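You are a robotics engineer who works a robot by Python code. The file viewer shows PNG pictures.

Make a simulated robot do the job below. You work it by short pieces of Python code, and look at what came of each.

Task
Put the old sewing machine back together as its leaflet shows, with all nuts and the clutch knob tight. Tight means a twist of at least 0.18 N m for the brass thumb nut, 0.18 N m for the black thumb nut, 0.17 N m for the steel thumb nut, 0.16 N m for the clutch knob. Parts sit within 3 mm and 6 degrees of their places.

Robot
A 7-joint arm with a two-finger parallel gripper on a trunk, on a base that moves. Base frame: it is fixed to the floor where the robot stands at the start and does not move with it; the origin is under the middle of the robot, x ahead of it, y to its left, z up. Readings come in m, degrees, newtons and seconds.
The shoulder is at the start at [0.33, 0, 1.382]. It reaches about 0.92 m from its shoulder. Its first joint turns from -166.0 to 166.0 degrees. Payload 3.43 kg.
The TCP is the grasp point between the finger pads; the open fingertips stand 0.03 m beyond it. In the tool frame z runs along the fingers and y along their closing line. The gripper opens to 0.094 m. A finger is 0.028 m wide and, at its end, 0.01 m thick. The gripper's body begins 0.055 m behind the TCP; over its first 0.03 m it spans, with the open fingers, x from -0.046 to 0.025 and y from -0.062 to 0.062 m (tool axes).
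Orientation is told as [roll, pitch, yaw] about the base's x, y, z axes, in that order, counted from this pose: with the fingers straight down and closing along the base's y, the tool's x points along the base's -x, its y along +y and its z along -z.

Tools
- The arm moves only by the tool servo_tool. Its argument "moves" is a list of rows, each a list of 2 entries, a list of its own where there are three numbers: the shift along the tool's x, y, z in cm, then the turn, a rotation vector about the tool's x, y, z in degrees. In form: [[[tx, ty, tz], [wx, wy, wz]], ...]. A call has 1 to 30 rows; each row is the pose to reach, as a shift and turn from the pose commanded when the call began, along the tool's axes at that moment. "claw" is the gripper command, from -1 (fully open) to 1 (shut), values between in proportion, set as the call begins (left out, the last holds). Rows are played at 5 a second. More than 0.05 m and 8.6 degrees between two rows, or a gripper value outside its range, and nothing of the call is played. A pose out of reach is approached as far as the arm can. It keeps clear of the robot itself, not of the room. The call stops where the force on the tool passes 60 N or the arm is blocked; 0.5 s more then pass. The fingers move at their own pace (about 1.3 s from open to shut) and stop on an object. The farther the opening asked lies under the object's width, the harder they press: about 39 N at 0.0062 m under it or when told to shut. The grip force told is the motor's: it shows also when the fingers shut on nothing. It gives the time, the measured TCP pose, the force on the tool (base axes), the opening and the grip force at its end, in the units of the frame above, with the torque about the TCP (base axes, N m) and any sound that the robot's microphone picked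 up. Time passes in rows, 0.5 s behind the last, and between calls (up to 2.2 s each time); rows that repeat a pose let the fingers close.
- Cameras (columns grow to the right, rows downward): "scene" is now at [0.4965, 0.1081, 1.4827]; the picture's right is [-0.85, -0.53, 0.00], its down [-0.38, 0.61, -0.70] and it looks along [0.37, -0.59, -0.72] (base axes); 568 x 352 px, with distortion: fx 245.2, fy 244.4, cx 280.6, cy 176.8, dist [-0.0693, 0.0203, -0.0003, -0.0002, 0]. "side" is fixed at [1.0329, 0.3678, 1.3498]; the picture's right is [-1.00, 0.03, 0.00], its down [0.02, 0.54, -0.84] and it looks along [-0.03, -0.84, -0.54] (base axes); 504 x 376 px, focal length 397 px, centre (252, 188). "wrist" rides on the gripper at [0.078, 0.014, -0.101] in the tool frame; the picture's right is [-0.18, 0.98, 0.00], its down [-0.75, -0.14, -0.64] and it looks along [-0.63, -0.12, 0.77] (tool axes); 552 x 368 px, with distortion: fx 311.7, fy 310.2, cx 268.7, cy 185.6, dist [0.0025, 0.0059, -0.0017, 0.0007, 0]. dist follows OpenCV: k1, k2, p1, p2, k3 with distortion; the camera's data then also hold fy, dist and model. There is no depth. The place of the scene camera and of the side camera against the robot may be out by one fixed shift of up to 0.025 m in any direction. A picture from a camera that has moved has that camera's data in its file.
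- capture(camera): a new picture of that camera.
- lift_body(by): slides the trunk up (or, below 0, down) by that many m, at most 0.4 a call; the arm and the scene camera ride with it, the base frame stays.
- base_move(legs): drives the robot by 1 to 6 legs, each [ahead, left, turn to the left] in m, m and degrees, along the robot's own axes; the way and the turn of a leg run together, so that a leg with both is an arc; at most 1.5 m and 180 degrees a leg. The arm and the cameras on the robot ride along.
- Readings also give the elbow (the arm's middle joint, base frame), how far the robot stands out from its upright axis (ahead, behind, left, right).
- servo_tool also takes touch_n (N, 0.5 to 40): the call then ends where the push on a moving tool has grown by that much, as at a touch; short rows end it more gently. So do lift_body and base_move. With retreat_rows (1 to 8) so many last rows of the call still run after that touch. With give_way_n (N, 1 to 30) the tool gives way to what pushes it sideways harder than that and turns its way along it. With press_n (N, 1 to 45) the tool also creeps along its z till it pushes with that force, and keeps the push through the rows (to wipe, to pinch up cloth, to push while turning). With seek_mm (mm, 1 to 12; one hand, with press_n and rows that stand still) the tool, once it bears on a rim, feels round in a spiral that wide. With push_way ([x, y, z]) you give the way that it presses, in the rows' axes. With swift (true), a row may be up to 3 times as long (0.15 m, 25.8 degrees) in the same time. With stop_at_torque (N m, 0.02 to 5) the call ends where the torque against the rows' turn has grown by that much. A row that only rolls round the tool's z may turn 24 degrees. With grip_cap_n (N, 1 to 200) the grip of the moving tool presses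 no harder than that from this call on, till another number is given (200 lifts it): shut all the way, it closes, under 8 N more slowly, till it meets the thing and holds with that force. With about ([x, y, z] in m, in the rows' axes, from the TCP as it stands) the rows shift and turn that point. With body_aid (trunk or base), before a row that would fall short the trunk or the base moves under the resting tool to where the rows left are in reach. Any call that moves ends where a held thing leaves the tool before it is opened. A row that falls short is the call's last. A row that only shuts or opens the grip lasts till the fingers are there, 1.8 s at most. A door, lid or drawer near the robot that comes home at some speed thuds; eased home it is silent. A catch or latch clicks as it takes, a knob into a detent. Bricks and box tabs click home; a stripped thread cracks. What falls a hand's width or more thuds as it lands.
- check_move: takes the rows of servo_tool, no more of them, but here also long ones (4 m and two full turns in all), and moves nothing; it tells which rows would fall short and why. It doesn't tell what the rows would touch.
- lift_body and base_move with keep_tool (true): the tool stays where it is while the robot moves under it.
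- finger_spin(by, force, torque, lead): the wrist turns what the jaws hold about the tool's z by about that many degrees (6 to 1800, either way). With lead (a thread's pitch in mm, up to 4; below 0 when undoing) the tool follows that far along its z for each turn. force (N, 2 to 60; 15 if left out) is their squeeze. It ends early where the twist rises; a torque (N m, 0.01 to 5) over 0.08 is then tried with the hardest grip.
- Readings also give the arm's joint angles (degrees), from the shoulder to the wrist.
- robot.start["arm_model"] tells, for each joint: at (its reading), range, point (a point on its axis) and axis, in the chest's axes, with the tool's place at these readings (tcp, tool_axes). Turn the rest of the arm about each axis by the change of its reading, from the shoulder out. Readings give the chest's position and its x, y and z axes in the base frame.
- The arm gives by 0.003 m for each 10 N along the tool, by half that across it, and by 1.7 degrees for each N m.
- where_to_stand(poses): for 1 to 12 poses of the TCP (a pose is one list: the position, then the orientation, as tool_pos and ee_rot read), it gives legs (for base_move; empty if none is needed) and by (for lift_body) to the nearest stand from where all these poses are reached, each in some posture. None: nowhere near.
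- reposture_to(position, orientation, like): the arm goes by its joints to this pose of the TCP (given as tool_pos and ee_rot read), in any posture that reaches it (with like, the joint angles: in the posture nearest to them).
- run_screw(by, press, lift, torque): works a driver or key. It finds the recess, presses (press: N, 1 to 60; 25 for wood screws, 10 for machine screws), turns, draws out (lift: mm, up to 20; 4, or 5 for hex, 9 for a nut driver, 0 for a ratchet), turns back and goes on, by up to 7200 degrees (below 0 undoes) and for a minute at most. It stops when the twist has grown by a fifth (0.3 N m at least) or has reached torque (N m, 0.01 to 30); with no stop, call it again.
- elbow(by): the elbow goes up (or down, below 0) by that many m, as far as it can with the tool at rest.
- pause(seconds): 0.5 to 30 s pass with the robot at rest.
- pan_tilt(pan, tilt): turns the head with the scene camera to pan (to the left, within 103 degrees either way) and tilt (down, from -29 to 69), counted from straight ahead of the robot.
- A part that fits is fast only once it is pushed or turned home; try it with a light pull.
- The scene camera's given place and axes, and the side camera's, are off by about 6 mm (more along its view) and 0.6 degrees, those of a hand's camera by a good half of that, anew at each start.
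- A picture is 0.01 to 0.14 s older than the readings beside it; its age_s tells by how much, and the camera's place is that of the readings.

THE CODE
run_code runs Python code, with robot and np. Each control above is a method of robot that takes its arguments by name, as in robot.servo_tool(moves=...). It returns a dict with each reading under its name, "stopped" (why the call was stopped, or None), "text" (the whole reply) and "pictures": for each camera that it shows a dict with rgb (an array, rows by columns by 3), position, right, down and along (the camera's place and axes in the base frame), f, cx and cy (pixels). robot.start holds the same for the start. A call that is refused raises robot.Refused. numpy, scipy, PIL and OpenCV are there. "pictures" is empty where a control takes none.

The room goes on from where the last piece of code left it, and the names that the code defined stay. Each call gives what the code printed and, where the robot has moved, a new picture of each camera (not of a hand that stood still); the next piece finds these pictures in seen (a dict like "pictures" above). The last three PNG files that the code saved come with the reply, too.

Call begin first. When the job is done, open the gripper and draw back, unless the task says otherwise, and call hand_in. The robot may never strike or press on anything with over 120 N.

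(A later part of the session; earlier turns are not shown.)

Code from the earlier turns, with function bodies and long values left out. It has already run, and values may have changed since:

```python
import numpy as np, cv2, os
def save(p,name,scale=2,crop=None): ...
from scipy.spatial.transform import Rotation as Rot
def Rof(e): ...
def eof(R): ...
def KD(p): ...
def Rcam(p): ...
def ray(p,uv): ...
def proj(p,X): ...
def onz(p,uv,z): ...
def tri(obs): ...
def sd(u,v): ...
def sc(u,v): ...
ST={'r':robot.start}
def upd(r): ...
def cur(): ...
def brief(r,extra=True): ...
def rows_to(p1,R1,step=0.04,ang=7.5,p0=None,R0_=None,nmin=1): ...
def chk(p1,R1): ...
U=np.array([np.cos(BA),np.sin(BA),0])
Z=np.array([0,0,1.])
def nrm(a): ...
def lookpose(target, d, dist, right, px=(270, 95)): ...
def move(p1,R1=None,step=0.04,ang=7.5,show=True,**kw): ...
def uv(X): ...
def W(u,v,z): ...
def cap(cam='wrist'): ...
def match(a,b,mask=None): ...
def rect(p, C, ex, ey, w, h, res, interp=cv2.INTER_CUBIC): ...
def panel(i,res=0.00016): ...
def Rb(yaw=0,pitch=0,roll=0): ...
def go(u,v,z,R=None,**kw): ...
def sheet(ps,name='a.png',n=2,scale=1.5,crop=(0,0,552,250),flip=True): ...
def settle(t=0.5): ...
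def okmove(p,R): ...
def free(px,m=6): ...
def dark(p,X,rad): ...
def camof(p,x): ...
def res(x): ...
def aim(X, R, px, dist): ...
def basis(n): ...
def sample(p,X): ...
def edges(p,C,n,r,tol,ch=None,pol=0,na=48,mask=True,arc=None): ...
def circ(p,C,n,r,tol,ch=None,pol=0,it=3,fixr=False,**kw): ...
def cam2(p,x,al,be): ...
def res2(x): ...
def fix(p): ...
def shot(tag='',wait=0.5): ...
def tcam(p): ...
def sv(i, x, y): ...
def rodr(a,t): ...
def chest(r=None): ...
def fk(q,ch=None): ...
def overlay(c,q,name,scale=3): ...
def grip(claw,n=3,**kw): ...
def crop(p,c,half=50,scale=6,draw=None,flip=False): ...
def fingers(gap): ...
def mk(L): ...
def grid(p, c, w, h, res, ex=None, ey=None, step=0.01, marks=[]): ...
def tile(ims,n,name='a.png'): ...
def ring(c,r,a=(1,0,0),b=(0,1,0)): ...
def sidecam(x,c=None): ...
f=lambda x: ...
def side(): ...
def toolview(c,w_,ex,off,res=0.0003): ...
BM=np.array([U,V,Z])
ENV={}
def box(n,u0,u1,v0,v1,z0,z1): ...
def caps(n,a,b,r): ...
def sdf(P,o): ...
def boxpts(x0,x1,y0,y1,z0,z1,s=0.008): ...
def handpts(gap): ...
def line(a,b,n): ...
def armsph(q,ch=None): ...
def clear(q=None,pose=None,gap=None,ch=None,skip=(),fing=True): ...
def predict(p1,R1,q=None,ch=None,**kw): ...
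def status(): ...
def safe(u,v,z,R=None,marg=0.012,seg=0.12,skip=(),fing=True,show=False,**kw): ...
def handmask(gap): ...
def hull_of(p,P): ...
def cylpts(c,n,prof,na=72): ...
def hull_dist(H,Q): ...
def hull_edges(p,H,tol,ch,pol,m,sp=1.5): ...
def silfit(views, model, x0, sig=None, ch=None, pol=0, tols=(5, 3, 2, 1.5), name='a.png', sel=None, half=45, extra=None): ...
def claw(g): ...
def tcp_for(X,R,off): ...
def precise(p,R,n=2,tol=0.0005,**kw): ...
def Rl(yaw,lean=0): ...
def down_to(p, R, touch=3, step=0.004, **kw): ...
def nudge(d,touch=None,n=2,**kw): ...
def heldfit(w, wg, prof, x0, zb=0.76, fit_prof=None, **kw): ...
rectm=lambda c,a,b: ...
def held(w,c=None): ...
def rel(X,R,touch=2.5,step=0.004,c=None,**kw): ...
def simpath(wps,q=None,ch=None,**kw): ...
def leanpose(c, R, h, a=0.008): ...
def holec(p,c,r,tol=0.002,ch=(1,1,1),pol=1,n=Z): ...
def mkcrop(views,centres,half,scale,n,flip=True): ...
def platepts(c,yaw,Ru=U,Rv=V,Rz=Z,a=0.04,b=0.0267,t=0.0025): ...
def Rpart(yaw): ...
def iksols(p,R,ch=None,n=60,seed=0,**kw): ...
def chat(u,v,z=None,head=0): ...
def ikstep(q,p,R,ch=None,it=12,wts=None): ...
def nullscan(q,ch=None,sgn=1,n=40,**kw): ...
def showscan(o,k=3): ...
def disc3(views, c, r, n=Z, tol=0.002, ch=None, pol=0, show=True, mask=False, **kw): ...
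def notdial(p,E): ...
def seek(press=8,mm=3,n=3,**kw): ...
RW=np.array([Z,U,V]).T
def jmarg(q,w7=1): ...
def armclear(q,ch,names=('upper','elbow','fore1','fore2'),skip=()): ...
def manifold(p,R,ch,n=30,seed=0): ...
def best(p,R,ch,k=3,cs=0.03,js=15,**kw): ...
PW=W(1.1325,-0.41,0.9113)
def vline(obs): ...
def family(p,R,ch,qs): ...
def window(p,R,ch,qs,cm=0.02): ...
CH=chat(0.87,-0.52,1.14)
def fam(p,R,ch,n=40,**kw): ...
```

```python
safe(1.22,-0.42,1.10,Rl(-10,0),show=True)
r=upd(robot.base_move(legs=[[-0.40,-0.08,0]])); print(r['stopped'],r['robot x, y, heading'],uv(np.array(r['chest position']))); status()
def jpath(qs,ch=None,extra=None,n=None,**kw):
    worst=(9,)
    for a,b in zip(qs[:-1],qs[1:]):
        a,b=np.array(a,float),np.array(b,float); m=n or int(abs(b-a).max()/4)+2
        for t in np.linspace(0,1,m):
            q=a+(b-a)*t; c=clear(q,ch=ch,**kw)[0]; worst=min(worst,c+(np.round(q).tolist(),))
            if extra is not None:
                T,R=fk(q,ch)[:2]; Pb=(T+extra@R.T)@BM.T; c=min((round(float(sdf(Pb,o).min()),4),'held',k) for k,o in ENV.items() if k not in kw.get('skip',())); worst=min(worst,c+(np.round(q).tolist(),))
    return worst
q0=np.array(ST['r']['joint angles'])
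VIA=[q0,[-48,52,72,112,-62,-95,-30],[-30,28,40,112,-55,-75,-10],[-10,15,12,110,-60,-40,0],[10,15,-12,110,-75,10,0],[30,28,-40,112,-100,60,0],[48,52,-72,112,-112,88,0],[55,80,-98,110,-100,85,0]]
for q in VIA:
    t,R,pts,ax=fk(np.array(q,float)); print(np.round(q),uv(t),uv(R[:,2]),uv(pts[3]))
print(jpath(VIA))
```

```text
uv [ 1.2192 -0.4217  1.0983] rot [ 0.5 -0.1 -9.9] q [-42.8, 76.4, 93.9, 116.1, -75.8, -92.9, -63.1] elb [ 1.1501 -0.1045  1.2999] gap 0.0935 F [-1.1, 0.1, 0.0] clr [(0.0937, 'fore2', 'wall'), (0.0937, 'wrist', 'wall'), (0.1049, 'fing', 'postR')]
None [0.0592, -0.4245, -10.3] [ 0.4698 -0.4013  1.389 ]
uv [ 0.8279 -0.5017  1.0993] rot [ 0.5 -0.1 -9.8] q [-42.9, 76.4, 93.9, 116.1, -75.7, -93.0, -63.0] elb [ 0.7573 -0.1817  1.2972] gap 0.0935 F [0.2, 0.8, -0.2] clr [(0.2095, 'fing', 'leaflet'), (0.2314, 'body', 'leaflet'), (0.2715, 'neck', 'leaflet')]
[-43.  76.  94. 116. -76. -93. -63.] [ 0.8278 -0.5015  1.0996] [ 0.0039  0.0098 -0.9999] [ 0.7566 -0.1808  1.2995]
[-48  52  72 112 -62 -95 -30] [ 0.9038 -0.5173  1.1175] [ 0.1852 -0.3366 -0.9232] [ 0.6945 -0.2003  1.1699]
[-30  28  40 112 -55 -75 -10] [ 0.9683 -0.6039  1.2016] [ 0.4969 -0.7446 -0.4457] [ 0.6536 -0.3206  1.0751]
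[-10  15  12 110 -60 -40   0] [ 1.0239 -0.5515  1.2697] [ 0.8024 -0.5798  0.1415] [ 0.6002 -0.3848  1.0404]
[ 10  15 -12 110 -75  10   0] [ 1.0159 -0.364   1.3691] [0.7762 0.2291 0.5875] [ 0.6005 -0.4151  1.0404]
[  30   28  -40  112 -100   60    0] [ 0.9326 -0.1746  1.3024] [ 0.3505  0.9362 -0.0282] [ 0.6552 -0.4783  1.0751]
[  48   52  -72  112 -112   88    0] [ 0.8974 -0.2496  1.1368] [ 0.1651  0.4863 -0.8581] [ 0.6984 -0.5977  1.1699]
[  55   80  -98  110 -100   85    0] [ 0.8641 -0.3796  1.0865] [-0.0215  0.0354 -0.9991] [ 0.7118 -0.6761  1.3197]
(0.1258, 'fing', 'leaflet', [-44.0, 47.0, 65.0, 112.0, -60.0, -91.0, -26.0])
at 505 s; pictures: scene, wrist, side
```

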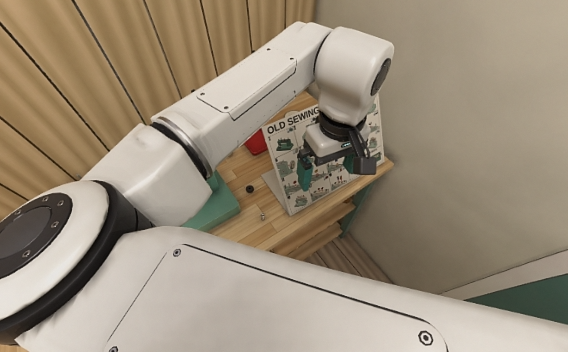

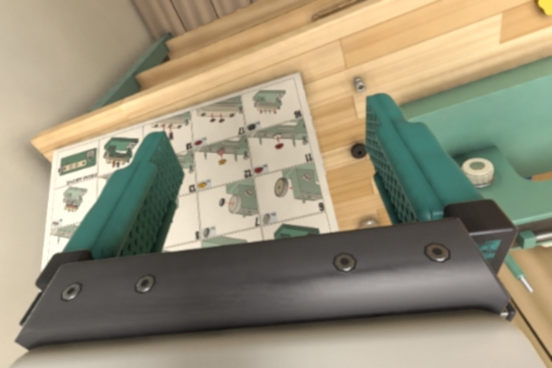

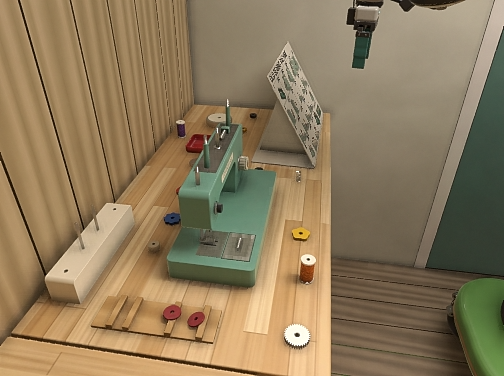

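```python
def jgo(q,show=True,tol=8):
    q=np.array(q,float); t,R=fk(q)[:2]
    r=upd(robot.reposture_to(position=[float(a) for a in t],orientation=[float(a) for a in eof(R)],like=[float(a) for a in q]))
    d=abs(np.array(r['joint angles'])-q).max()
    if show or r['stopped'] or d>tol: print('t',r['time_s'],'q',r['joint angles'],'off',round(d,1),r['stopped'],uv(cur()[0]),clear(r['joint angles'])[:2])
    if r['stopped'] or d>tol: brief(r); raise RuntimeError('reposture')
    return r
for q in VIA[1:]: jgo(q)
```

```text
t 507.5 q [-47.7, 51.1, 70.9, 112.2, -61.5, -96.0, -29.3] off 1.1 None [ 0.9034 -0.5164  1.1172] [(0.1331, 'fing', 'leaflet'), (0.1905, 'body', 'leaflet')]
Traceback (most recent call last):
  File "code92", line 9, in <module>
    for q in VIA[1:]: jgo(q)
                      ~~~^^^
  File "code92", line 4, in jgo
    r=upd(robot.reposture_to(position=[float(a) for a in t],orientation=[float(a) for a in eof(R)],like=[float(a) for a in q]))
          ~~~~~~~~~~~~~~~~~~^^^^^^^^^^^^^^^^^^^^^^^^^^^^^^^^^^^^^^^^^^^^^^^^^^^^^^^^^^^^^^^^^^^^^^^^^^^^^^^^^^^^^^^^^^^^^^^^^^
Refused: it found no way there; nothing moved
at 508 s; pictures: scene, wrist, side
```

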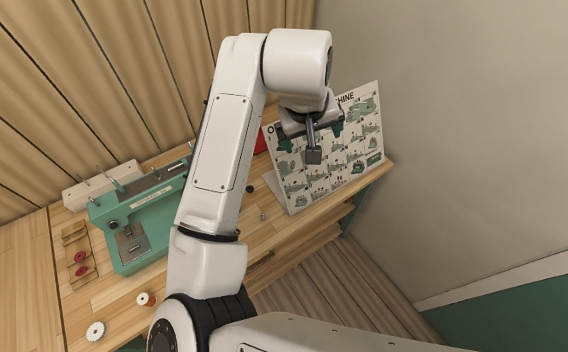

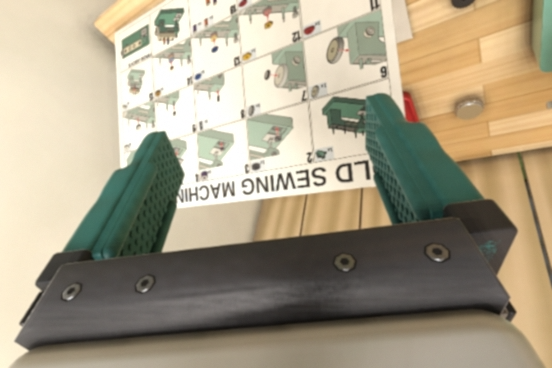

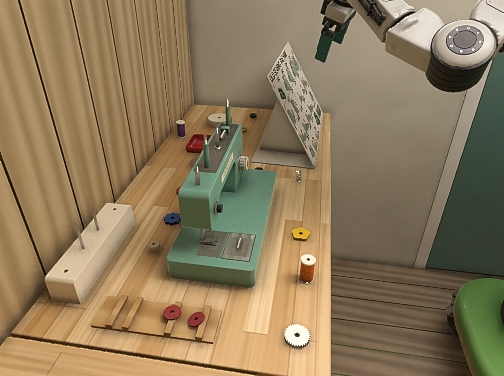

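```python
t,R=fk(np.array(VIA[2],float))[:2]; print(eof(R),okmove(t,R),predict(t,R))
def jtry(q,**kw):
    try: jgo(q,**kw); return True
    except robot.Refused as e: print('refused',np.round(q),e); return False
qa=np.array(ST['r']['joint angles']); jtry((qa+np.array(VIA[2]))/2)
```

```text
[-49.4844 -46.6764  -9.2152] True (array([-43.2505,  39.218 ,  61.2489, 111.3613, -60.4936, -63.3093, -18.8399]), np.float64(1.7073022359518585e-05), (0.1246, 'fing', 'leaflet'))
t 508.9 q [-47.5, 59.8, 78.0, 111.2, -69.1, -65.0, -31.4] off 22.5 None [ 0.9379 -0.5866  1.1693] [(0.1291, 'fing', 'leaflet'), (0.1986, 'body', 'leaflet')]
t 508.9 pos [0.808, -0.7556, 1.1693] rot [-31.9, -34.6, -24.4] F [0.4, -0.5, 0.1] M [0.02, 0.0, 0.0] gap 0.0935 grip 0.1 stop None
   q [-47.5, 59.8, 78.0, 111.2, -69.1, -65.0, -31.4] elbow [0.6652, -0.3168, 1.2071]
Traceback (most recent call last):
  File "code93", line 6, in <module>
    qa=np.array(ST['r']['joint angles']); jtry((qa+np.array(VIA[2]))/2)
                                          ~~~~^^^^^^^^^^^^^^^^^^^^^^^^^
  File "code93", line 4, in jtry
    try: jgo(q,**kw); return True
         ~~~^^^^^^^^
  File "code92", line 7, in jgo
    if r['stopped'] or d>tol: brief(r); raise RuntimeError('reposture')
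                                        ^^^^^^^^^^^^^^^^^^^^^^^^^^^^^^^
RuntimeError: reposture
at 509 s; pictures: scene, wrist, side
```

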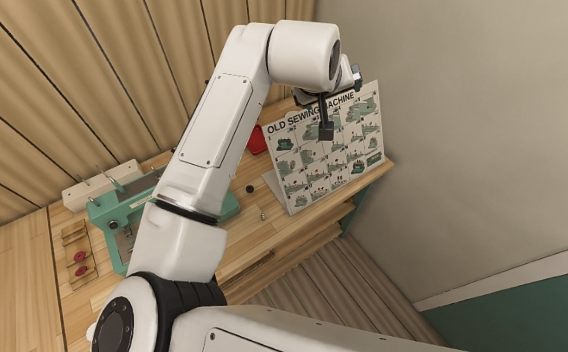

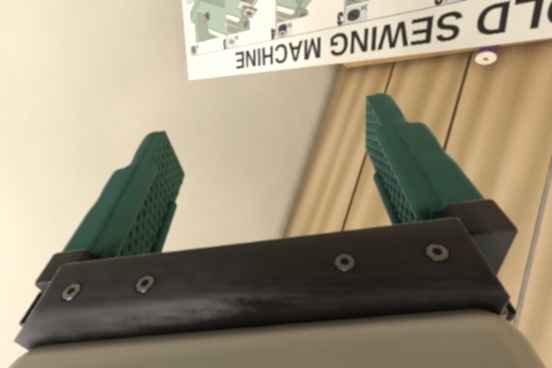

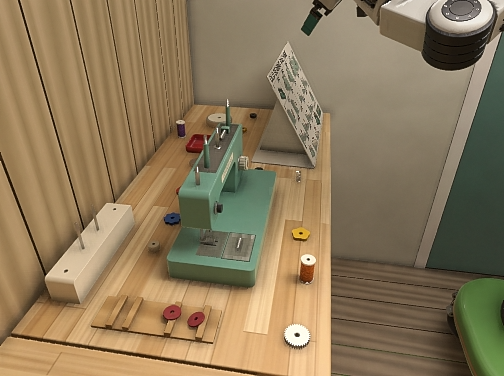

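```python
r=upd(robot.elbow(by=-0.15)); print(r['text']); status()
```

```text
time_s: 510.9
tool_pos: [0.808, -0.7551, 1.1695]
ee_rot: [-32.0, -34.6, -24.5]
contact_force: [-0.5, -0.2, 0.3]
moment: [0.0, 0.02, -0.06]
finger_gap: 0.0935
grip_force: 0.0
joint angles: [-17.7, 26.7, 24.2, 113.7, -47.2, -100.0, -7.9]
elbow: [0.5861, -0.4754, 1.0724]
trunk travel left (down, up): [-0.584, 0.026]
robot x, y, heading: [0.0639, -0.426, -10.5]
stands out: [0.845, 0.45, 0.345, 0.327]
chest position: [0.385, -0.4849, 1.3889]
chest axes: [[0.9833, -0.1821, -0.0002], [0.1821, 0.9833, -0.0001], [0.0002, 0.0001, 1.0]]
head pan, tilt: [-35.0, 54.9]
uv [ 0.9378 -0.5861  1.1695] rot [-32.  -34.6 -13.4] q [-17.7, 26.7, 24.2, 113.7, -47.2, -100.0, -7.9] elb [ 0.6664 -0.3541  1.0724] gap 0.0935 F [-0.5, -0.2, 0.3] clr [(0.1302, 'fing', 'leaflet'), (0.1997, 'body', 'leaflet'), (0.2487, 'neck', 'leaflet')]
at 511 s; pictures: scene, wrist, side
```

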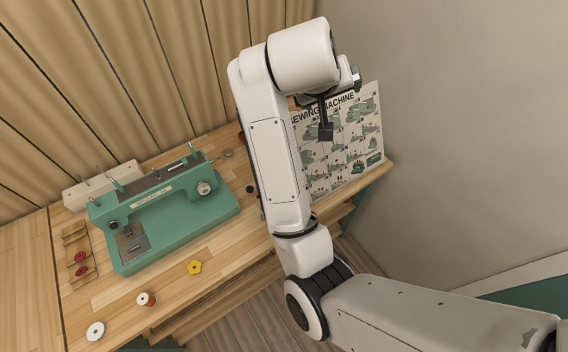

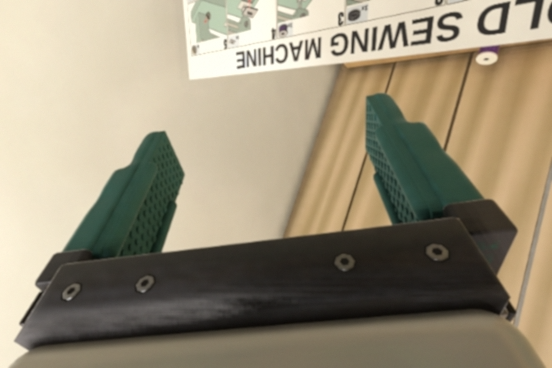

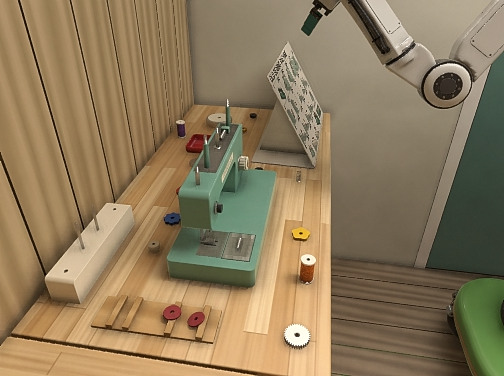

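```python
def swivel(q,ch=None):
    t,R,pts,ax=fk(q,ch); s_=pts[1]; w=pts[4]+ax[4]*0.2237; d=nrm(w-s_); e=pts[3]-s_; e-=d*(e@d); dn=nrm(-Z+d*(Z@d)); return np.degrees(np.arctan2(e@np.cross(d,dn),e@dn))
q=np.array(ST['r']['joint angles']); print(swivel(q))
for wp in [(W(0.95,-0.45,1.13),Rl(0,45)),(W(0.92,-0.3,1.12),Rl(20,40)),(W(0.88,-0.2,1.12),Rl(45,40)),(W(0.85,-0.2,1.12),Rl(70,45))]:
    q,e,wst=predict(*wp,q); print('  ',np.round(q),round(e,4),wst,uv(fk(q)[2][3]),round(swivel(q)))
```

```text
10.878091020589522
   [-29.  14.  30. 132.  -5. -99.  -5.] 0.0 (0.1248, 'fing', 'leaflet') [ 0.5853 -0.358   1.0371] 7
   [ -40.   12.   22.  134.   -3. -105.   -4.] 0.0 (0.1254, 'fing', 'leaflet') [ 0.5635 -0.34    1.0334] 5
   [ -45.   12.   17.  135.    8. -108.  -12.] 0.0 (0.1883, 'fing', 'postR') [ 0.5556 -0.3313  1.033 ] 4
   [ -40.   10.   21.  139.   33. -113.  -29.] 0.0 (0.2251, 'fing', 'postC') [ 0.5538 -0.3495  1.0295] 4
at 511 s; pictures: none, as the robot has not moved
```

```python
def Rz_(a): return Rot.from_rotvec([0,0,np.radians(a)]).as_matrix()
for sg in (1,-1):
    q=np.array(ST['r']['joint angles'])
    for wp in [(W(0.98,-0.42,1.15),Rl(0,70)),(W(0.98,-0.42,1.15),Rl(0,70)@Rz_(sg*60)),(W(0.98,-0.42,1.15),Rl(0,70)@Rz_(sg*120))]:
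        q,e,wst=predict(*wp,q); print('  ',sg,np.round(q),round(e,4),wst,uv(fk(q)[2][3]),round(swivel(q)))
```

```text
1 [-31.   2.  24. 131.  -9. -63.   6.] 0.0 (0.1189, 'fing', 'leaflet') [ 0.5191 -0.3899  1.0196] 1
   1 [-33.   2.  25. 131.  -9. -63.  66.] 0.0001 (0.1052, 'fing', 'leaflet') [ 0.5192 -0.3894  1.0196] 1
   1 [-34.   2.  27. 131.  -9. -63. 126.] 0.0001 (0.1051, 'fing', 'leaflet') [ 0.5192 -0.3889  1.0197] 1
   -1 [-31.   2.  24. 131.  -9. -63.   6.] 0.0 (0.1189, 'fing', 'leaflet') [ 0.5191 -0.3899  1.0196] 1
   -1 [-29.   2.  22. 131.  -9. -63. -54.] 0.0001 (0.1236, 'fing', 'leaflet') [ 0.519  -0.3903  1.0196] 1
   -1 [ -28.    2.   21.  131.   -9.  -63. -114.] 0.0001 (0.1051, 'fing', 'leaflet') [ 0.519  -0.3907  1.0196] 1
at 511 s; pictures: none, as the robot has not moved
```

```python
for sg in (1,-1):
    q=np.array(ST['r']['joint angles']); Ra=Rl(0,65)
    for wp in [(W(1.02,-0.5,1.2),Rl(-20,55)),(W(1.2,-0.45,1.25),Ra),(W(1.2,-0.45,1.25),Ra@Rz_(sg*60)),(W(1.2,-0.45,1.25),Ra@Rz_(sg*120)),(W(1.15,-0.25,1.25),Rl(30,65)@Rz_(sg*120))]:
        q,e,wst=predict(*wp,q); print('  ',sg,np.round(q),round(e,4),wst,uv(fk(q)[2][3]),round(swivel(q)))
```

```text
1 [-24.  27.  27. 119. -24. -88.   3.] 0.0 (0.1273, 'fing', 'leaflet') [ 0.6595 -0.3332  1.0751] 12
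   1 [-15.  46.  21.  90.  -7. -68. -11.] 0.0 (0.154, 'fing', 'leaflet') [ 0.754  -0.3373  1.1556] 15
   1 [-26.  53.  41.  88. -13. -66.  36.] 0.0 (0.1691, 'fing', 'wall') [ 0.7626 -0.2832  1.1899] 32
   1 [-34.  66.  61.  87. -21. -63.  80.] 0.0 (0.1681, 'fing', 'wall') [ 0.7738 -0.2323  1.2536] 53
   1 [-48.  63.  60.  95.  -8. -80.  69.] 0.0 (0.1721, 'fing', 'postR') [ 0.7189 -0.1693  1.2365] 50
   -1 [-24.  27.  27. 119. -24. -88.   3.] 0.0 (0.1273, 'fing', 'leaflet') [ 0.6595 -0.3332  1.0751] 12
   -1 [-15.  46.  21.  90.  -7. -68. -11.] 0.0 (0.154, 'fing', 'leaflet') [ 0.754  -0.3373  1.1556] 15
   -1 [ -3.  42.   3.  91.  -2. -68. -60.] 0.0 (0.1691, 'fing', 'wall') [ 0.7477 -0.3869  1.1401] 2
   -1 [   9.   42.  -15.   92.    2.  -67. -110.] 0.0 (0.1681, 'fing', 'wall') [ 0.7429 -0.4337  1.1364] -10
   -1 [   3.   39.  -22.  101.   20.  -72. -121.] 0.0 (0.173, 'fing', 'postR') [ 0.7312 -0.3988  1.1224] -13
at 511 s; pictures: none, as the robot has not moved
```

```python
Ra=Rl(0,65)
safe(1.02,-0.5,1.2,Rl(-20,55)); safe(1.2,-0.45,1.25,Ra,show=True); print(swivel(np.array(ST['r']['joint angles'])))
safe(1.2,-0.45,1.25,Ra@Rz_(-60)); safe(1.2,-0.45,1.25,Ra@Rz_(-130),show=True); print(swivel(np.array(ST['r']['joint angles'])))
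if swivel(np.array(ST['r']['joint angles']))<-6:
    r=upd(robot.elbow(by=0.10)); status(); print(swivel(np.array(ST['r']['joint angles'])))
```

```text
uv [ 1.1992 -0.4485  1.2482] rot [ -0.2 -65.1   0.6] q [-14.1, 45.3, 19.8, 89.8, -6.4, -67.7, -10.2] elb [ 0.7503 -0.3411  1.1516] gap 0.0935 F [-0.3, 0.5, 0.4] clr [(0.1762, 'cam', 'leaflet'), (0.1873, 'fing', 'wall'), (0.2361, 'body', 'leaflet')]
13.97503290967919
uv [ 1.1993 -0.4484  1.249 ] rot [-58.8  35.2 109.3] q [12.3, 42.0, -19.8, 91.6, 2.8, -67.0, -117.4] elb [ 0.7402 -0.4473  1.1361] gap 0.0935 F [-0.3, 0.3, 0.6] clr [(0.1712, 'fing', 'wall'), (0.2072, 'body', 'leaflet'), (0.2134, 'fore1', 'leaflet')]
-13.195220351368762
uv [ 1.1997 -0.4482  1.2504] rot [-58.9  35.  109.1] q [45.4, 64.6, -78.6, 94.4, 15.9, -56.9, -74.8] elb [ 0.7356 -0.6145  1.2351] gap 0.0935 F [-0.1, -0.9, 0.6] clr [(0.1708, 'fing', 'wall'), (0.2086, 'body', 'leaflet'), (0.232, 'fore2', 'leaflet')]
-64.29825113562462
at 522 s; pictures: scene, wrist, side
```

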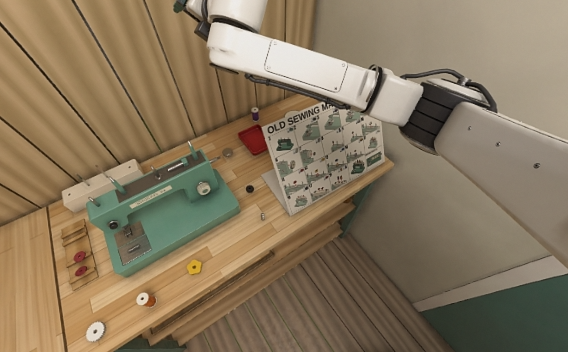

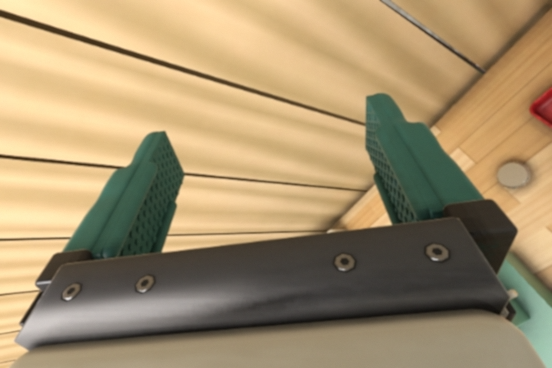

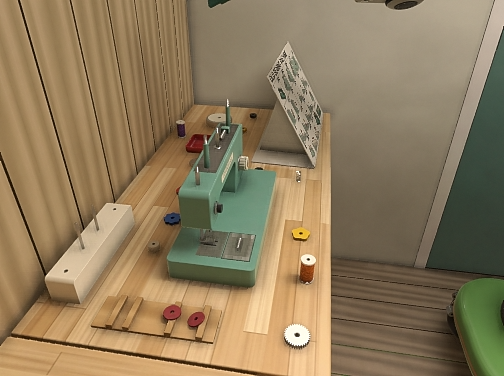

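```python
CHH=chat(0.87,-0.52,1.39); CHL=chat(0.87,-0.52,1.14)
QI,e=ikstep(np.array([55,103,-141,125,-133,-50,15.]),W(1.1325,-0.43,0.9113),RW,CHL,it=50); print(np.round(QI),e,clear(QI,ch=CHL,gap=0.09)[:3],swivel(QI,CHL))
WP=cylpts(np.array([0,0,0.032]),np.array([0,0,-1.]),[(0.046,0),(0.046,0.024)],na=24)
def show_ref(ref,ch):
    for q in ref:
        t,R,pts,ax=fk(np.array(q,float),ch); print(np.round(q),'tcp',uv(t),'z',np.round(uv(R[:,2]),2),'x',np.round(uv(R[:,0]),2),'elb',uv(pts[3]),round(swivel(np.array(q,float),ch)))
REF=[[45,95,-125,125,70,-58,-90],[48,98,-130,125,35,-45,-70],[50,100,-134,125,0,-35,-50],[52,101,-137,125,-40,-35,-30],[54,102,-139,125,-85,-40,-10],list(QI)]
show_ref(REF,CHH); print(jpath(REF,CHH,extra=WP,gap=0.09))
```

```text
[  56.  102. -143.  122. -136.  -53.   15.] 2.1807272277383306e-06 [(0.0295, 'neck', 'gus0'), (0.0311, 'body', 'gus0'), (0.043, 'wrist', 'gus0')] -135.8294765707644
[  45   95 -125  125   70  -58  -90] tcp [ 1.2941 -0.4953  1.0188] z [ 0.04  0.01 -1.  ] x [ 0.99 -0.09  0.04] elb [ 1.1542 -0.7609  1.4012] -115
[  48   98 -130  125   35  -45  -70] tcp [ 1.3657 -0.4855  1.0616] z [ 0.45  0.15 -0.88] x [ 0.89 -0.12  0.44] elb [ 1.1392 -0.7762  1.418 ] -121
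[  50  100 -134  125    0  -35  -50] tcp [ 1.3692 -0.4482  1.1081] z [ 0.63  0.37 -0.68] x [ 0.75 -0.07  0.65] elb [ 1.1282 -0.786   1.429 ] -126
[  52  101 -137  125  -40  -35  -30] tcp [ 1.3343 -0.4188  1.1493] z [ 0.69  0.57 -0.44] x [0.52 0.02 0.85] elb [ 1.1174 -0.7953  1.4341] -129
[  54  102 -139  125  -85  -40  -10] tcp [ 1.2541 -0.3967  1.1796] z [ 0.52  0.84 -0.16] x [0.2  0.06 0.98] elb [ 1.1064 -0.8038  1.4397] -132
[  56.  102. -143.  122. -136.  -53.   15.] tcp [ 1.1325 -0.43    1.1613] z [ 0.  1. -0.] x [0. 0. 1.] elb [ 1.0963 -0.8119  1.4403] -136
(-0.012, 'held', 'wall', [49.0, 99.0, -132.0, 125.0, 16.0, -39.0, -59.0])
at 522 s; pictures: none, as the robot has not moved
```

```python
def qnow(): return np.array(ST['r']['joint angles'])
def follow(ref,extra=None,marg=0.03,fixel=True,**kw):
    # Cartesian rows along the tool path of a joint path; the elbow is set after each stretch
    for qb in ref:
        qb=np.array(qb,float); qa=qnow(); wst=jpath([qa,qb],extra=extra,**kw)
        if wst[0]<marg: raise RuntimeError(str(wst))
        n=int(abs(qb-qa).max()/4)+1; pc,Rc=cur(); rows=[]; t0,R0_=fk(qa)[:2]
        for t in np.linspace(0,1,n+1)[1:]:
            T,R=fk(qa+(qb-qa)*t)[:2]; rows.append([list(R0_.T@(T-t0)*100),list(np.degrees(Rot.from_matrix(R0_.T@R).as_rotvec()))])
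        rr=robot.check_move(moves=rows)
        if 'every row' not in rr['text']: raise RuntimeError(rr['text'])
        r=upd(robot.servo_tool(moves=rows))
        if r['stopped']: brief(r); raise RuntimeError('stopped')
        dz=fk(qb)[2][3][2]-fk(qnow())[2][3][2]
        if fixel and abs(dz)>0.008: r=upd(robot.elbow(by=float(dz)))
        print('  q',qnow(),'want',np.round(qb),'sw',round(swivel(qnow())),clear(qnow())[0])
follow([[46,78,-98,105,35,-60,-80],[45,90,-118,120,68,-62,-90]]); status()
q=qnow()
for wp in [(W(1.269,-0.6,1.08),Rl(180)),(W(1.269,-0.761,0.98),Rl(180)),(W(1.269,-0.761,0.793),Rl(180))]:
    q,e,wst=predict(*wp,q,chat(0.87,-0.52,1.36),fing=False); print('  ',np.round(q),round(e,4),wst,uv(fk(q,chat(0.87,-0.52,1.36))[2][3]),armclear(q,chat(0.87,-0.52,1.36)))
```

```text
q [ 46.1  77.3 -97.7 104.7  34.8 -59.9 -80.7] want [ 46.  78. -98. 105.  35. -60. -80.] sw -85 (0.1286, 'fing', 'postR')
  q [  45.4   89.4 -117.5  120.3   67.5  -63.2  -90.2] want [  45.   90. -118.  120.   68.  -62.  -90.] sw -106 (0.1138, 'fing', 'leaflet')
uv [ 0.939  -0.3532  1.0309] rot [ -3.4   6.5 171.8] q [45.4, 89.4, -117.5, 120.3, 67.5, -63.2, -90.2] elb [ 0.7543 -0.6405  1.3672] gap 0.0935 F [-1.1, 0.2, -0.6] clr [(0.1137, 'fing', 'leaflet'), (0.1452, 'cam', 'leaflet'), (0.1483, 'body', 'leaflet')]
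   [  64.  103. -113.  133.   84.  -64. -113.] 0.0 (-0.0017, 'cam', 'wall') [ 1.0611 -0.8318  1.4322] (0.0432, 'elbow', 'rwall')
   [  74.   96. -125.  115.   79.  -56. -137.] 0.0 (0.0068, 'elbow', 'rwall') [ 1.0024 -0.8682  1.3748] (0.0068, 'elbow', 'rwall')
   [  67.   75. -136.   91.   67.  -46. -140.] 0.0 (0.0083, 'elbow', 'rwall') [ 1.0304 -0.8323  1.2352] (0.0427, 'elbow', 'rwall')
at 528 s; pictures: scene, wrist, side
```

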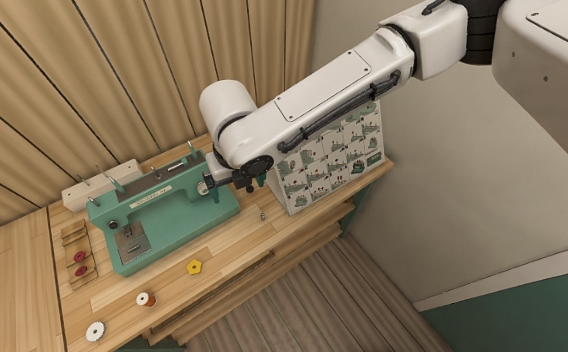

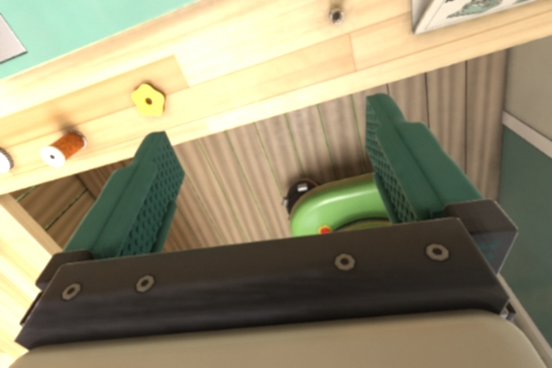

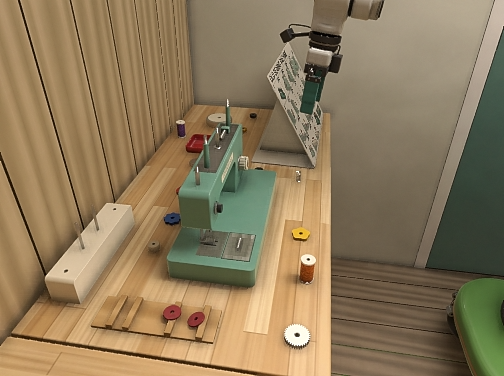

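```python
safe(0.87,-0.42,1.10,Rl(180),show=True)
def simel(q,dz,ch=None):
    z0=fk(q,ch)[2][3][2]; best_=q
    for qq,el,c in nullscan(q,ch,np.sign(dz),n=25,fing=False):
        if (el[2]-z0)*np.sign(dz)>abs(dz): break
        best_=qq
    return best_
def simrun(steps,ch=None,q=None,**kw):
    q=qnow() if q is None else q
    for s_ in steps:
        if np.isscalar(s_): q=simel(q,s_,ch); print('   elbow',np.round(q),uv(fk(q,ch)[2][3])); continue
        q,e,wst=predict(W(*s_[:3]),s_[3],q,ch,**kw); print('  ',s_[:3],np.round(q),round(e,4),wst,uv(fk(q,ch)[2][3]),armclear(q,ch))
    return q
for c_ in [(0.84,-0.40,1.389),(0.84,-0.46,1.389)]:
    print(c_); simrun([(1.26,-0.56,1.0,Rl(180)),0.04,(1.265,-0.72,0.92,Rl(180)),(1.269,-0.761,0.793,Rl(180))],chat(*c_),fing=False)
```

```text
uv [ 0.8697 -0.4221  1.1011] rot [ -0.3   0.1 179.8] q [57.6, 100.3, -112.2, 133.8, 81.9, -66.6, -103.4] elb [ 0.6977 -0.6907  1.4389] gap 0.0935 F [0.1, 0.6, 0.1] clr [(0.1795, 'fing', 'leaflet'), (0.1843, 'elbow', 'rwall'), (0.1989, 'cam', 'leaflet')]
(0.84, -0.4, 1.389)
   (1.26, -0.56, 1.0) [  66.   93. -125.  117.   75.  -58. -125.] 0.0 (0.051, 'cam', 'wall') [ 1.0191 -0.7269  1.3856] (0.1481, 'elbow', 'rwall')
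   elbow [  62.   98. -130.  118.   78.  -51. -123.] [ 1.0385 -0.7141  1.4189]
   (1.265, -0.72, 0.92) [  67.   89. -135.   91.   88.  -45. -154.] 0.0 (0.046, 'cam', 'wall') [ 1.0114 -0.7295  1.3579] (0.1455, 'elbow', 'rwall')
   (1.269, -0.761, 0.793) [  61.   69. -132.   61.   90.  -44. -172.] 0.0048 (0.0428, 'cam', 'wall') [ 1.0268 -0.6835  1.2355] (0.0738, 'fore2', 'leaflet')
(0.84, -0.46, 1.389)
   (1.26, -0.56, 1.0) [  61.   92. -124.  121.   72.  -60. -116.] 0.0 (0.051, 'cam', 'wall') [ 1.0482 -0.7689  1.378 ] (0.1061, 'elbow', 'rwall')
   elbow [  57.   97. -129.  121.   74.  -53. -113.] [ 1.0666 -0.755   1.4125]
   (1.265, -0.72, 0.92) [  64.   91. -137.   99.   81.  -44. -141.] 0.0 (0.046, 'cam', 'wall') [ 1.0267 -0.7817  1.3659] (0.0933, 'elbow', 'rwall')
   (1.269, -0.761, 0.793) [  59.   73. -139.   71.   86.  -39. -158.] 0.0 (0.042, 'cam', 'wall') [ 1.0405 -0.7442  1.2552] (0.0797, 'fore2', 'leaflet')
at 529 s; pictures: scene, wrist, side
```

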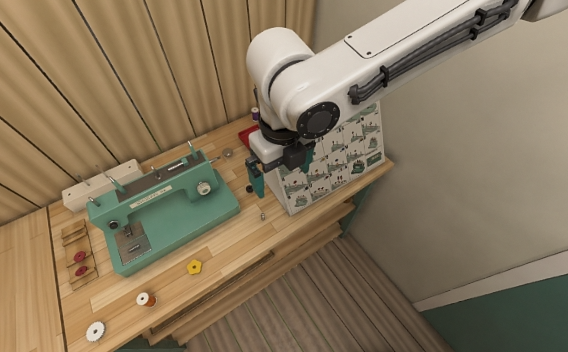

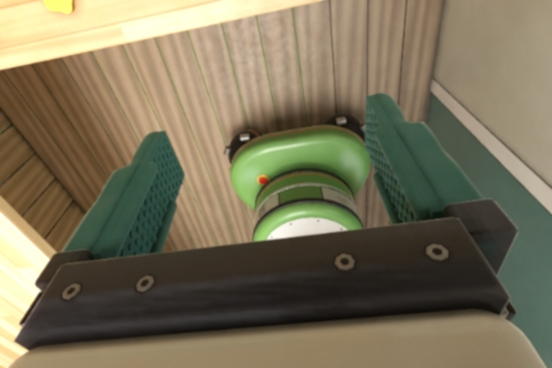

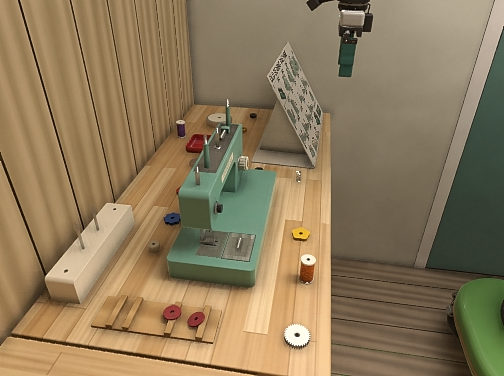

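```python
def drive(cu,cv,**kw):
    # bring the shoulder to this bench point, heading square to the bench
    r=ST['r']; x,y,h=r['robot x, y, heading']; h=np.radians(h); tgt=W(cu,cv,0)-U*0.331; d=tgt[:2]-np.array([x,y])
    a=d[0]*np.cos(h)+d[1]*np.sin(h); l=-d[0]*np.sin(h)+d[1]*np.cos(h)
    q=qnow(); cp,cR=chest(); worst=min(clear(q,ch=(cp+(W(cu,cv,cp[2])-cp)*t,cR))[0] for t in np.linspace(0,1,12))
    if worst[0]<0.025: raise RuntimeError(str(worst))
    r=upd(robot.base_move(legs=[[float(a),float(l),float(-11.06-np.degrees(h))]],**kw)); print('drive',r['stopped'],r['robot x, y, heading'],uv(np.array(r['chest position'])),worst)
    if r['stopped']: raise RuntimeError('base')
drive(0.84,-0.47); status()
safe(1.26,-0.56,1.0,Rl(150)); upd(robot.elbow(by=0.04)); status()
VC=[]
safe(1.265,-0.70,0.93,Rl(135),show=True); VC.append(shot('wheel'))
safe(1.269,-0.76,0.90,Rl(90),show=True); VC.append(shot('wheel'))
safe(1.269,-0.761,0.85,Rl(135),show=True); VC.append(shot('wheel'))
cw,rw=disc3(VC,(1.2686,-0.761,0.783),0.0055,ch=(1,1,1),pol=1,tol=0.003)
tile([crop(p,proj(p,W(*cw)),90,3,flip=True) for p in VC],3)
```

```text
drive None [0.4084, -0.5567, -10.1] [ 0.84   -0.4616  1.3883] (0.0469, 'fing', 'leaflet')
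uv [ 1.2389 -0.4806  1.1006] rot [ -0.3   0.  180. ] q [57.5, 100.2, -112.2, 133.6, 82.0, -66.7, -103.5] elb [ 1.0684 -0.7528  1.4423] gap 0.0935 F [-0.1, 0.6, 0.4] clr [(0.0721, 'cam', 'wall'), (0.1257, 'elbow', 'rwall'), (0.1334, 'wrist', 'wall')]
uv [ 1.2588 -0.5594  1.0011] rot [  0.3  -0.1 149.7] q [59.9, 95.8, -125.7, 122.1, 74.6, -57.2, -83.9] elb [ 1.0569 -0.7627  1.3925] gap 0.0935 F [0.9, 0.5, 0.6] clr [(0.0721, 'cam', 'wall'), (0.1094, 'elbow', 'rwall'), (0.1129, 'body', 'wall')]
uv [ 1.2635 -0.6991  0.9306] rot [ -0.3  -0.2 134.9] q [69.3, 87.5, -128.5, 104.1, 76.3, -53.5, -93.9] elb [ 1.0013 -0.7948  1.34  ] gap 0.0935 F [0.0, -0.3, 0.3] clr [(0.0793, 'elbow', 'rwall'), (0.085, 'cam', 'wall'), (0.0943, 'upper', 'rwall')]
uv [ 1.2706 -0.7618  0.9009] rot [-0.1 -0.2 89.5] q [72.4, 80.5, -124.5, 91.8, 77.4, -56.2, -62.4] elb [ 0.9845 -0.7972  1.2985] gap 0.0935 F [-0.4, 0.2, -0.3] clr [(0.0781, 'elbow', 'rwall'), (0.084, 'cam', 'rwall'), (0.0875, 'fing', 'wall')]
uv [ 1.2694 -0.7603  0.8505] rot [  0.3  -0.2 135.5] q [68.9, 76.0, -128.0, 84.4, 76.7, -52.3, -109.5] elb [ 0.9982 -0.7802  1.2659] gap 0.0935 F [-0.1, 0.2, -0.5] clr [(0.0602, 'fing', 'bench'), (0.0775, 'cam', 'wall'), (0.0924, 'fore2', 'leaflet')]
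Traceback (most recent call last):
  File "code102", line 16, in <module>
    cw,rw=disc3(VC,(1.2686,-0.761,0.783),0.0055,ch=(1,1,1),pol=1,tol=0.003)
          ~~~~~^^^^^^^^^^^^^^^^^^^^^^^^^^^^^^^^^^^^^^^^^^^^^^^^^^^^^^^^^^^^
  File "code71", line 8, in disc3
    E,wt,a,b=edges(p,C,n,r,tol,ch,pol,mask=mask,**kw); Es.append([ray(p,q) for q in proj(p,E)])
                                                                                    ~~~~^^^^^
  File "code2", line 19, in proj
    Xc=(X-np.array(p['position']))@Rcam(p)
        ~^~~~~~~~~~~~~~~~~~~~~~~~
ValueError: operands could not be broadcast together with shapes (1,0) (3,)
at 543 s; pictures: scene, wrist, side
```

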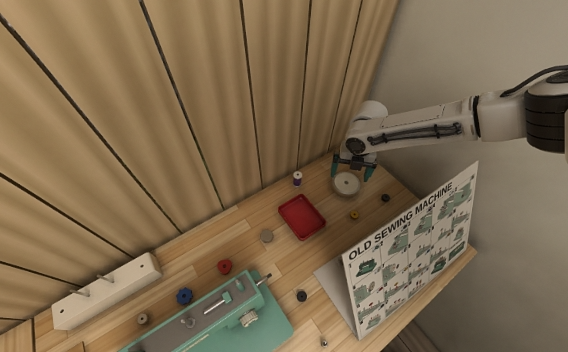

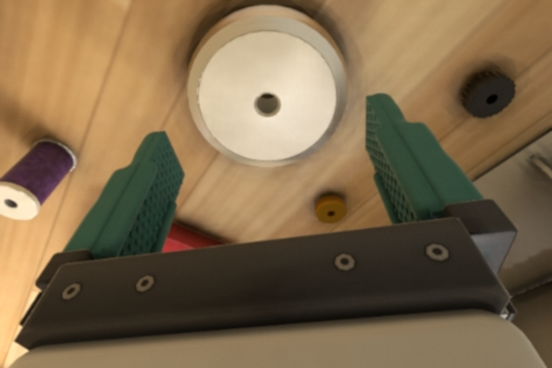

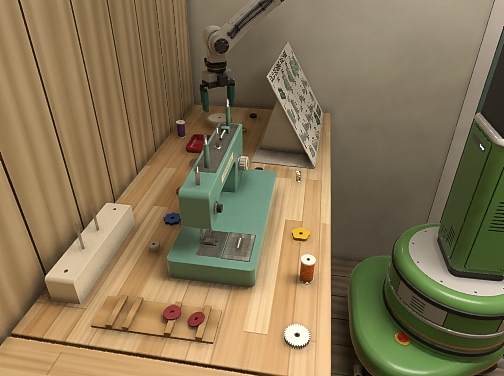

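```python
VC=VC[1:]
cw,rw=disc3(VC,(1.2686,-0.761,0.783),0.0055,ch=(1,1,1),pol=1,tol=0.003)
cw2,rw2=disc3(VC,cw,0.0375,ch=(1,1,1),pol=-1,tol=0.003,mask=True)
tile([grid(p,(cw2[0],cw2[1],z_),0.11,0.11,0.00016,marks=[ring((cw2[0],cw2[1],z_),0.045)]) for z_ in (0.779,0.765) for p in VC],2)
```

```text
disc [ 1.2694 -0.7617  0.7867] 0.007 med 0.14
disc [ 1.2703 -0.7626  0.7885] 0.0382 med 0.11
at 543 s; pictures: a.png
```

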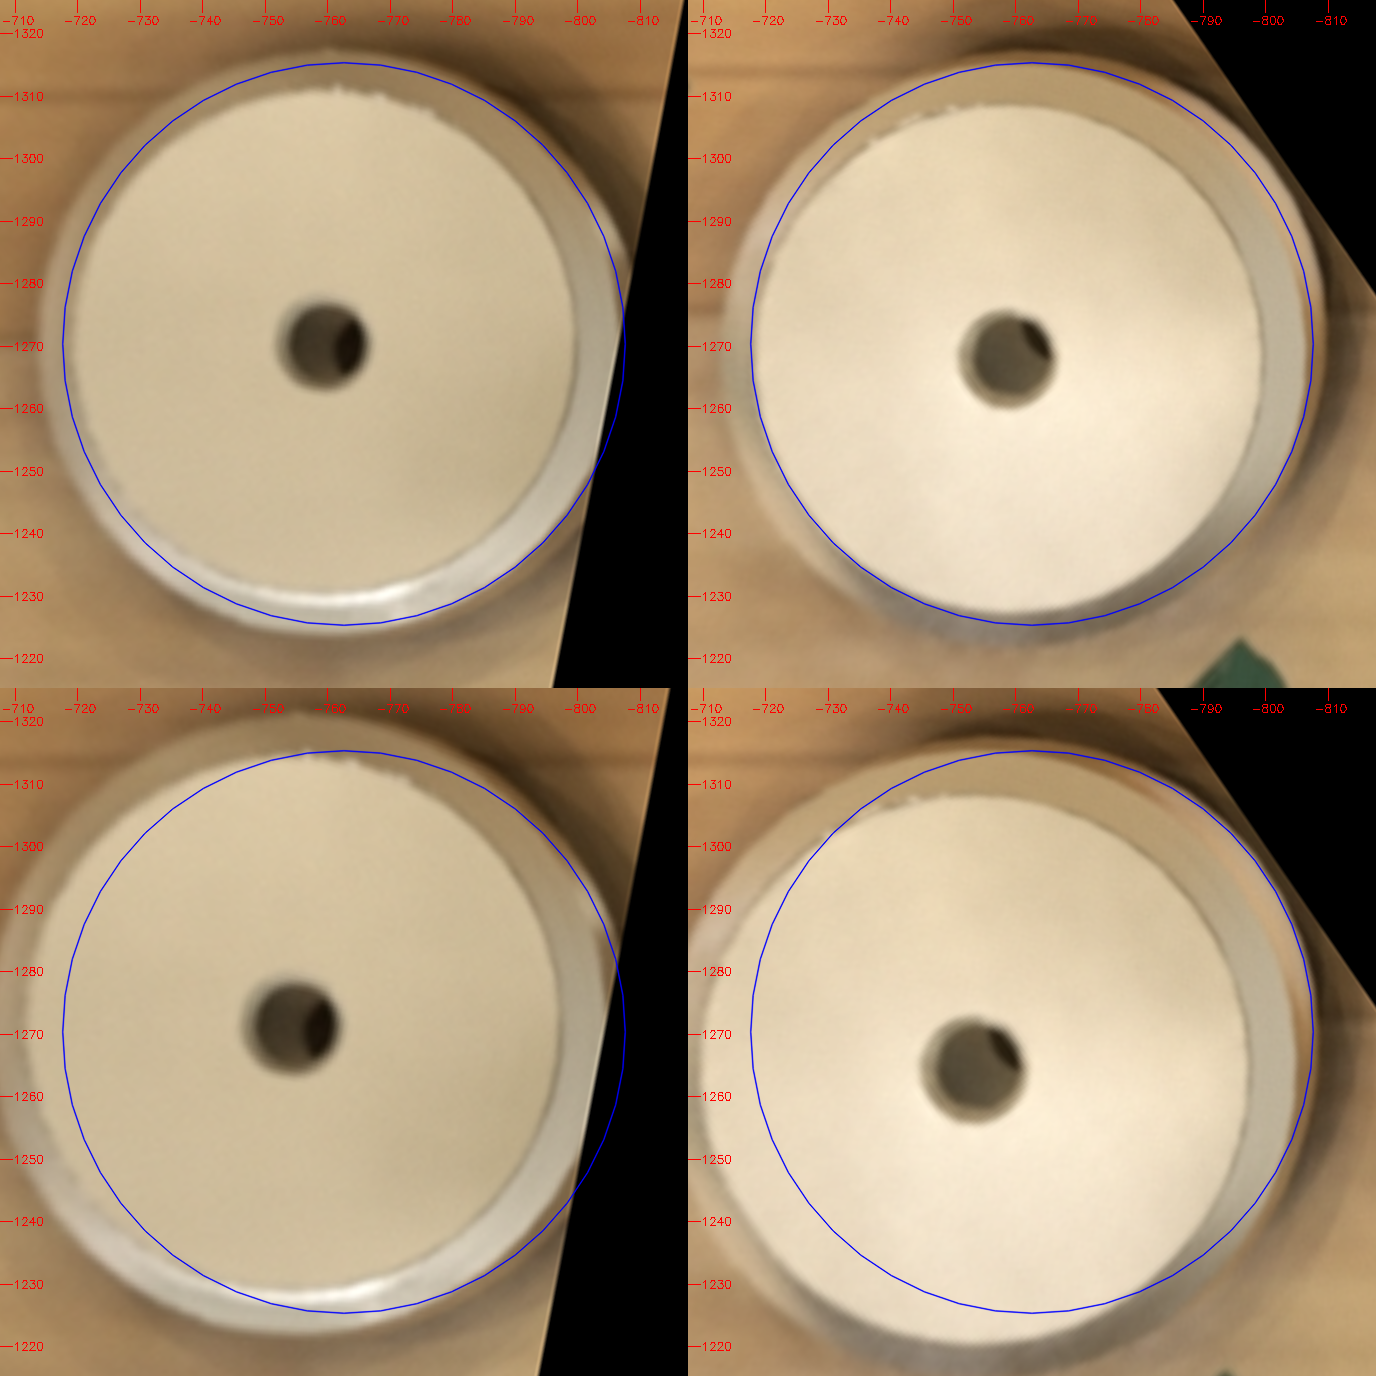

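```python
for (u,v,z,y,l) in [(1.269,-0.761,0.835,135,0),(1.255,-0.745,0.85,135,-18),(1.262,-0.735,0.85,100,-20),(1.269,-0.77,0.835,100,10)]:
    try:
        safe(u,v,z,Rl(y,l),show=True); VC.append(shot('wheel'))
    except RuntimeError as e: print(e)
sheet(VC[2:],n=2)
```

```text
uv [ 1.2684 -0.7598  0.8349] rot [ -0.2   0.1 135.2] q [69.1, 73.0, -127.4, 81.6, 74.9, -51.7, -110.7] elb [ 0.9958 -0.7724  1.2482] gap 0.0935 F [0.5, -0.3, -0.3] clr [(0.0447, 'fing', 'bench'), (0.0789, 'fore2', 'leaflet'), (0.08, 'cam', 'wall')]
uv [ 1.2554 -0.7467  0.8503] rot [  0.2  17.8 134.8] q [79.2, 69.8, -130.8, 97.2, 37.7, -55.2, -86.1] elb [ 0.9362 -0.7872  1.2245] gap 0.0935 F [-0.3, 0.3, -0.1] clr [(0.019, 'fore2', 'leaflet'), (0.0494, 'wrist', 'leaflet'), (0.0573, 'fing', 'bench')]
uv [ 1.2603 -0.7362  0.848 ] rot [ -0.2  20.3 100. ] q [76.0, 61.4, -121.7, 93.7, 36.6, -74.1, -58.3] elb [ 0.955  -0.7578  1.1827] gap 0.0935 F [0.8, 0.4, -1.0] clr [(0.0228, 'fore2', 'leaflet'), (0.0339, 'fore1', 'leaflet'), (0.0548, 'fing', 'bench')]
uv [ 1.2717 -0.7691  0.8367] rot [ -0.1 -10.8 100.3] q [72.7, 61.6, -106.7, 71.7, 77.7, -67.6, -95.5] elb [ 0.9707 -0.7577  1.1921] gap 0.0935 F [0.2, 0.8, -0.4] clr [(0.0445, 'fing', 'bench'), (0.0502, 'fore1', 'leaflet'), (0.056, 'cam', 'rwall')]
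at 550 s; pictures: scene, wrist, side, a.png
```

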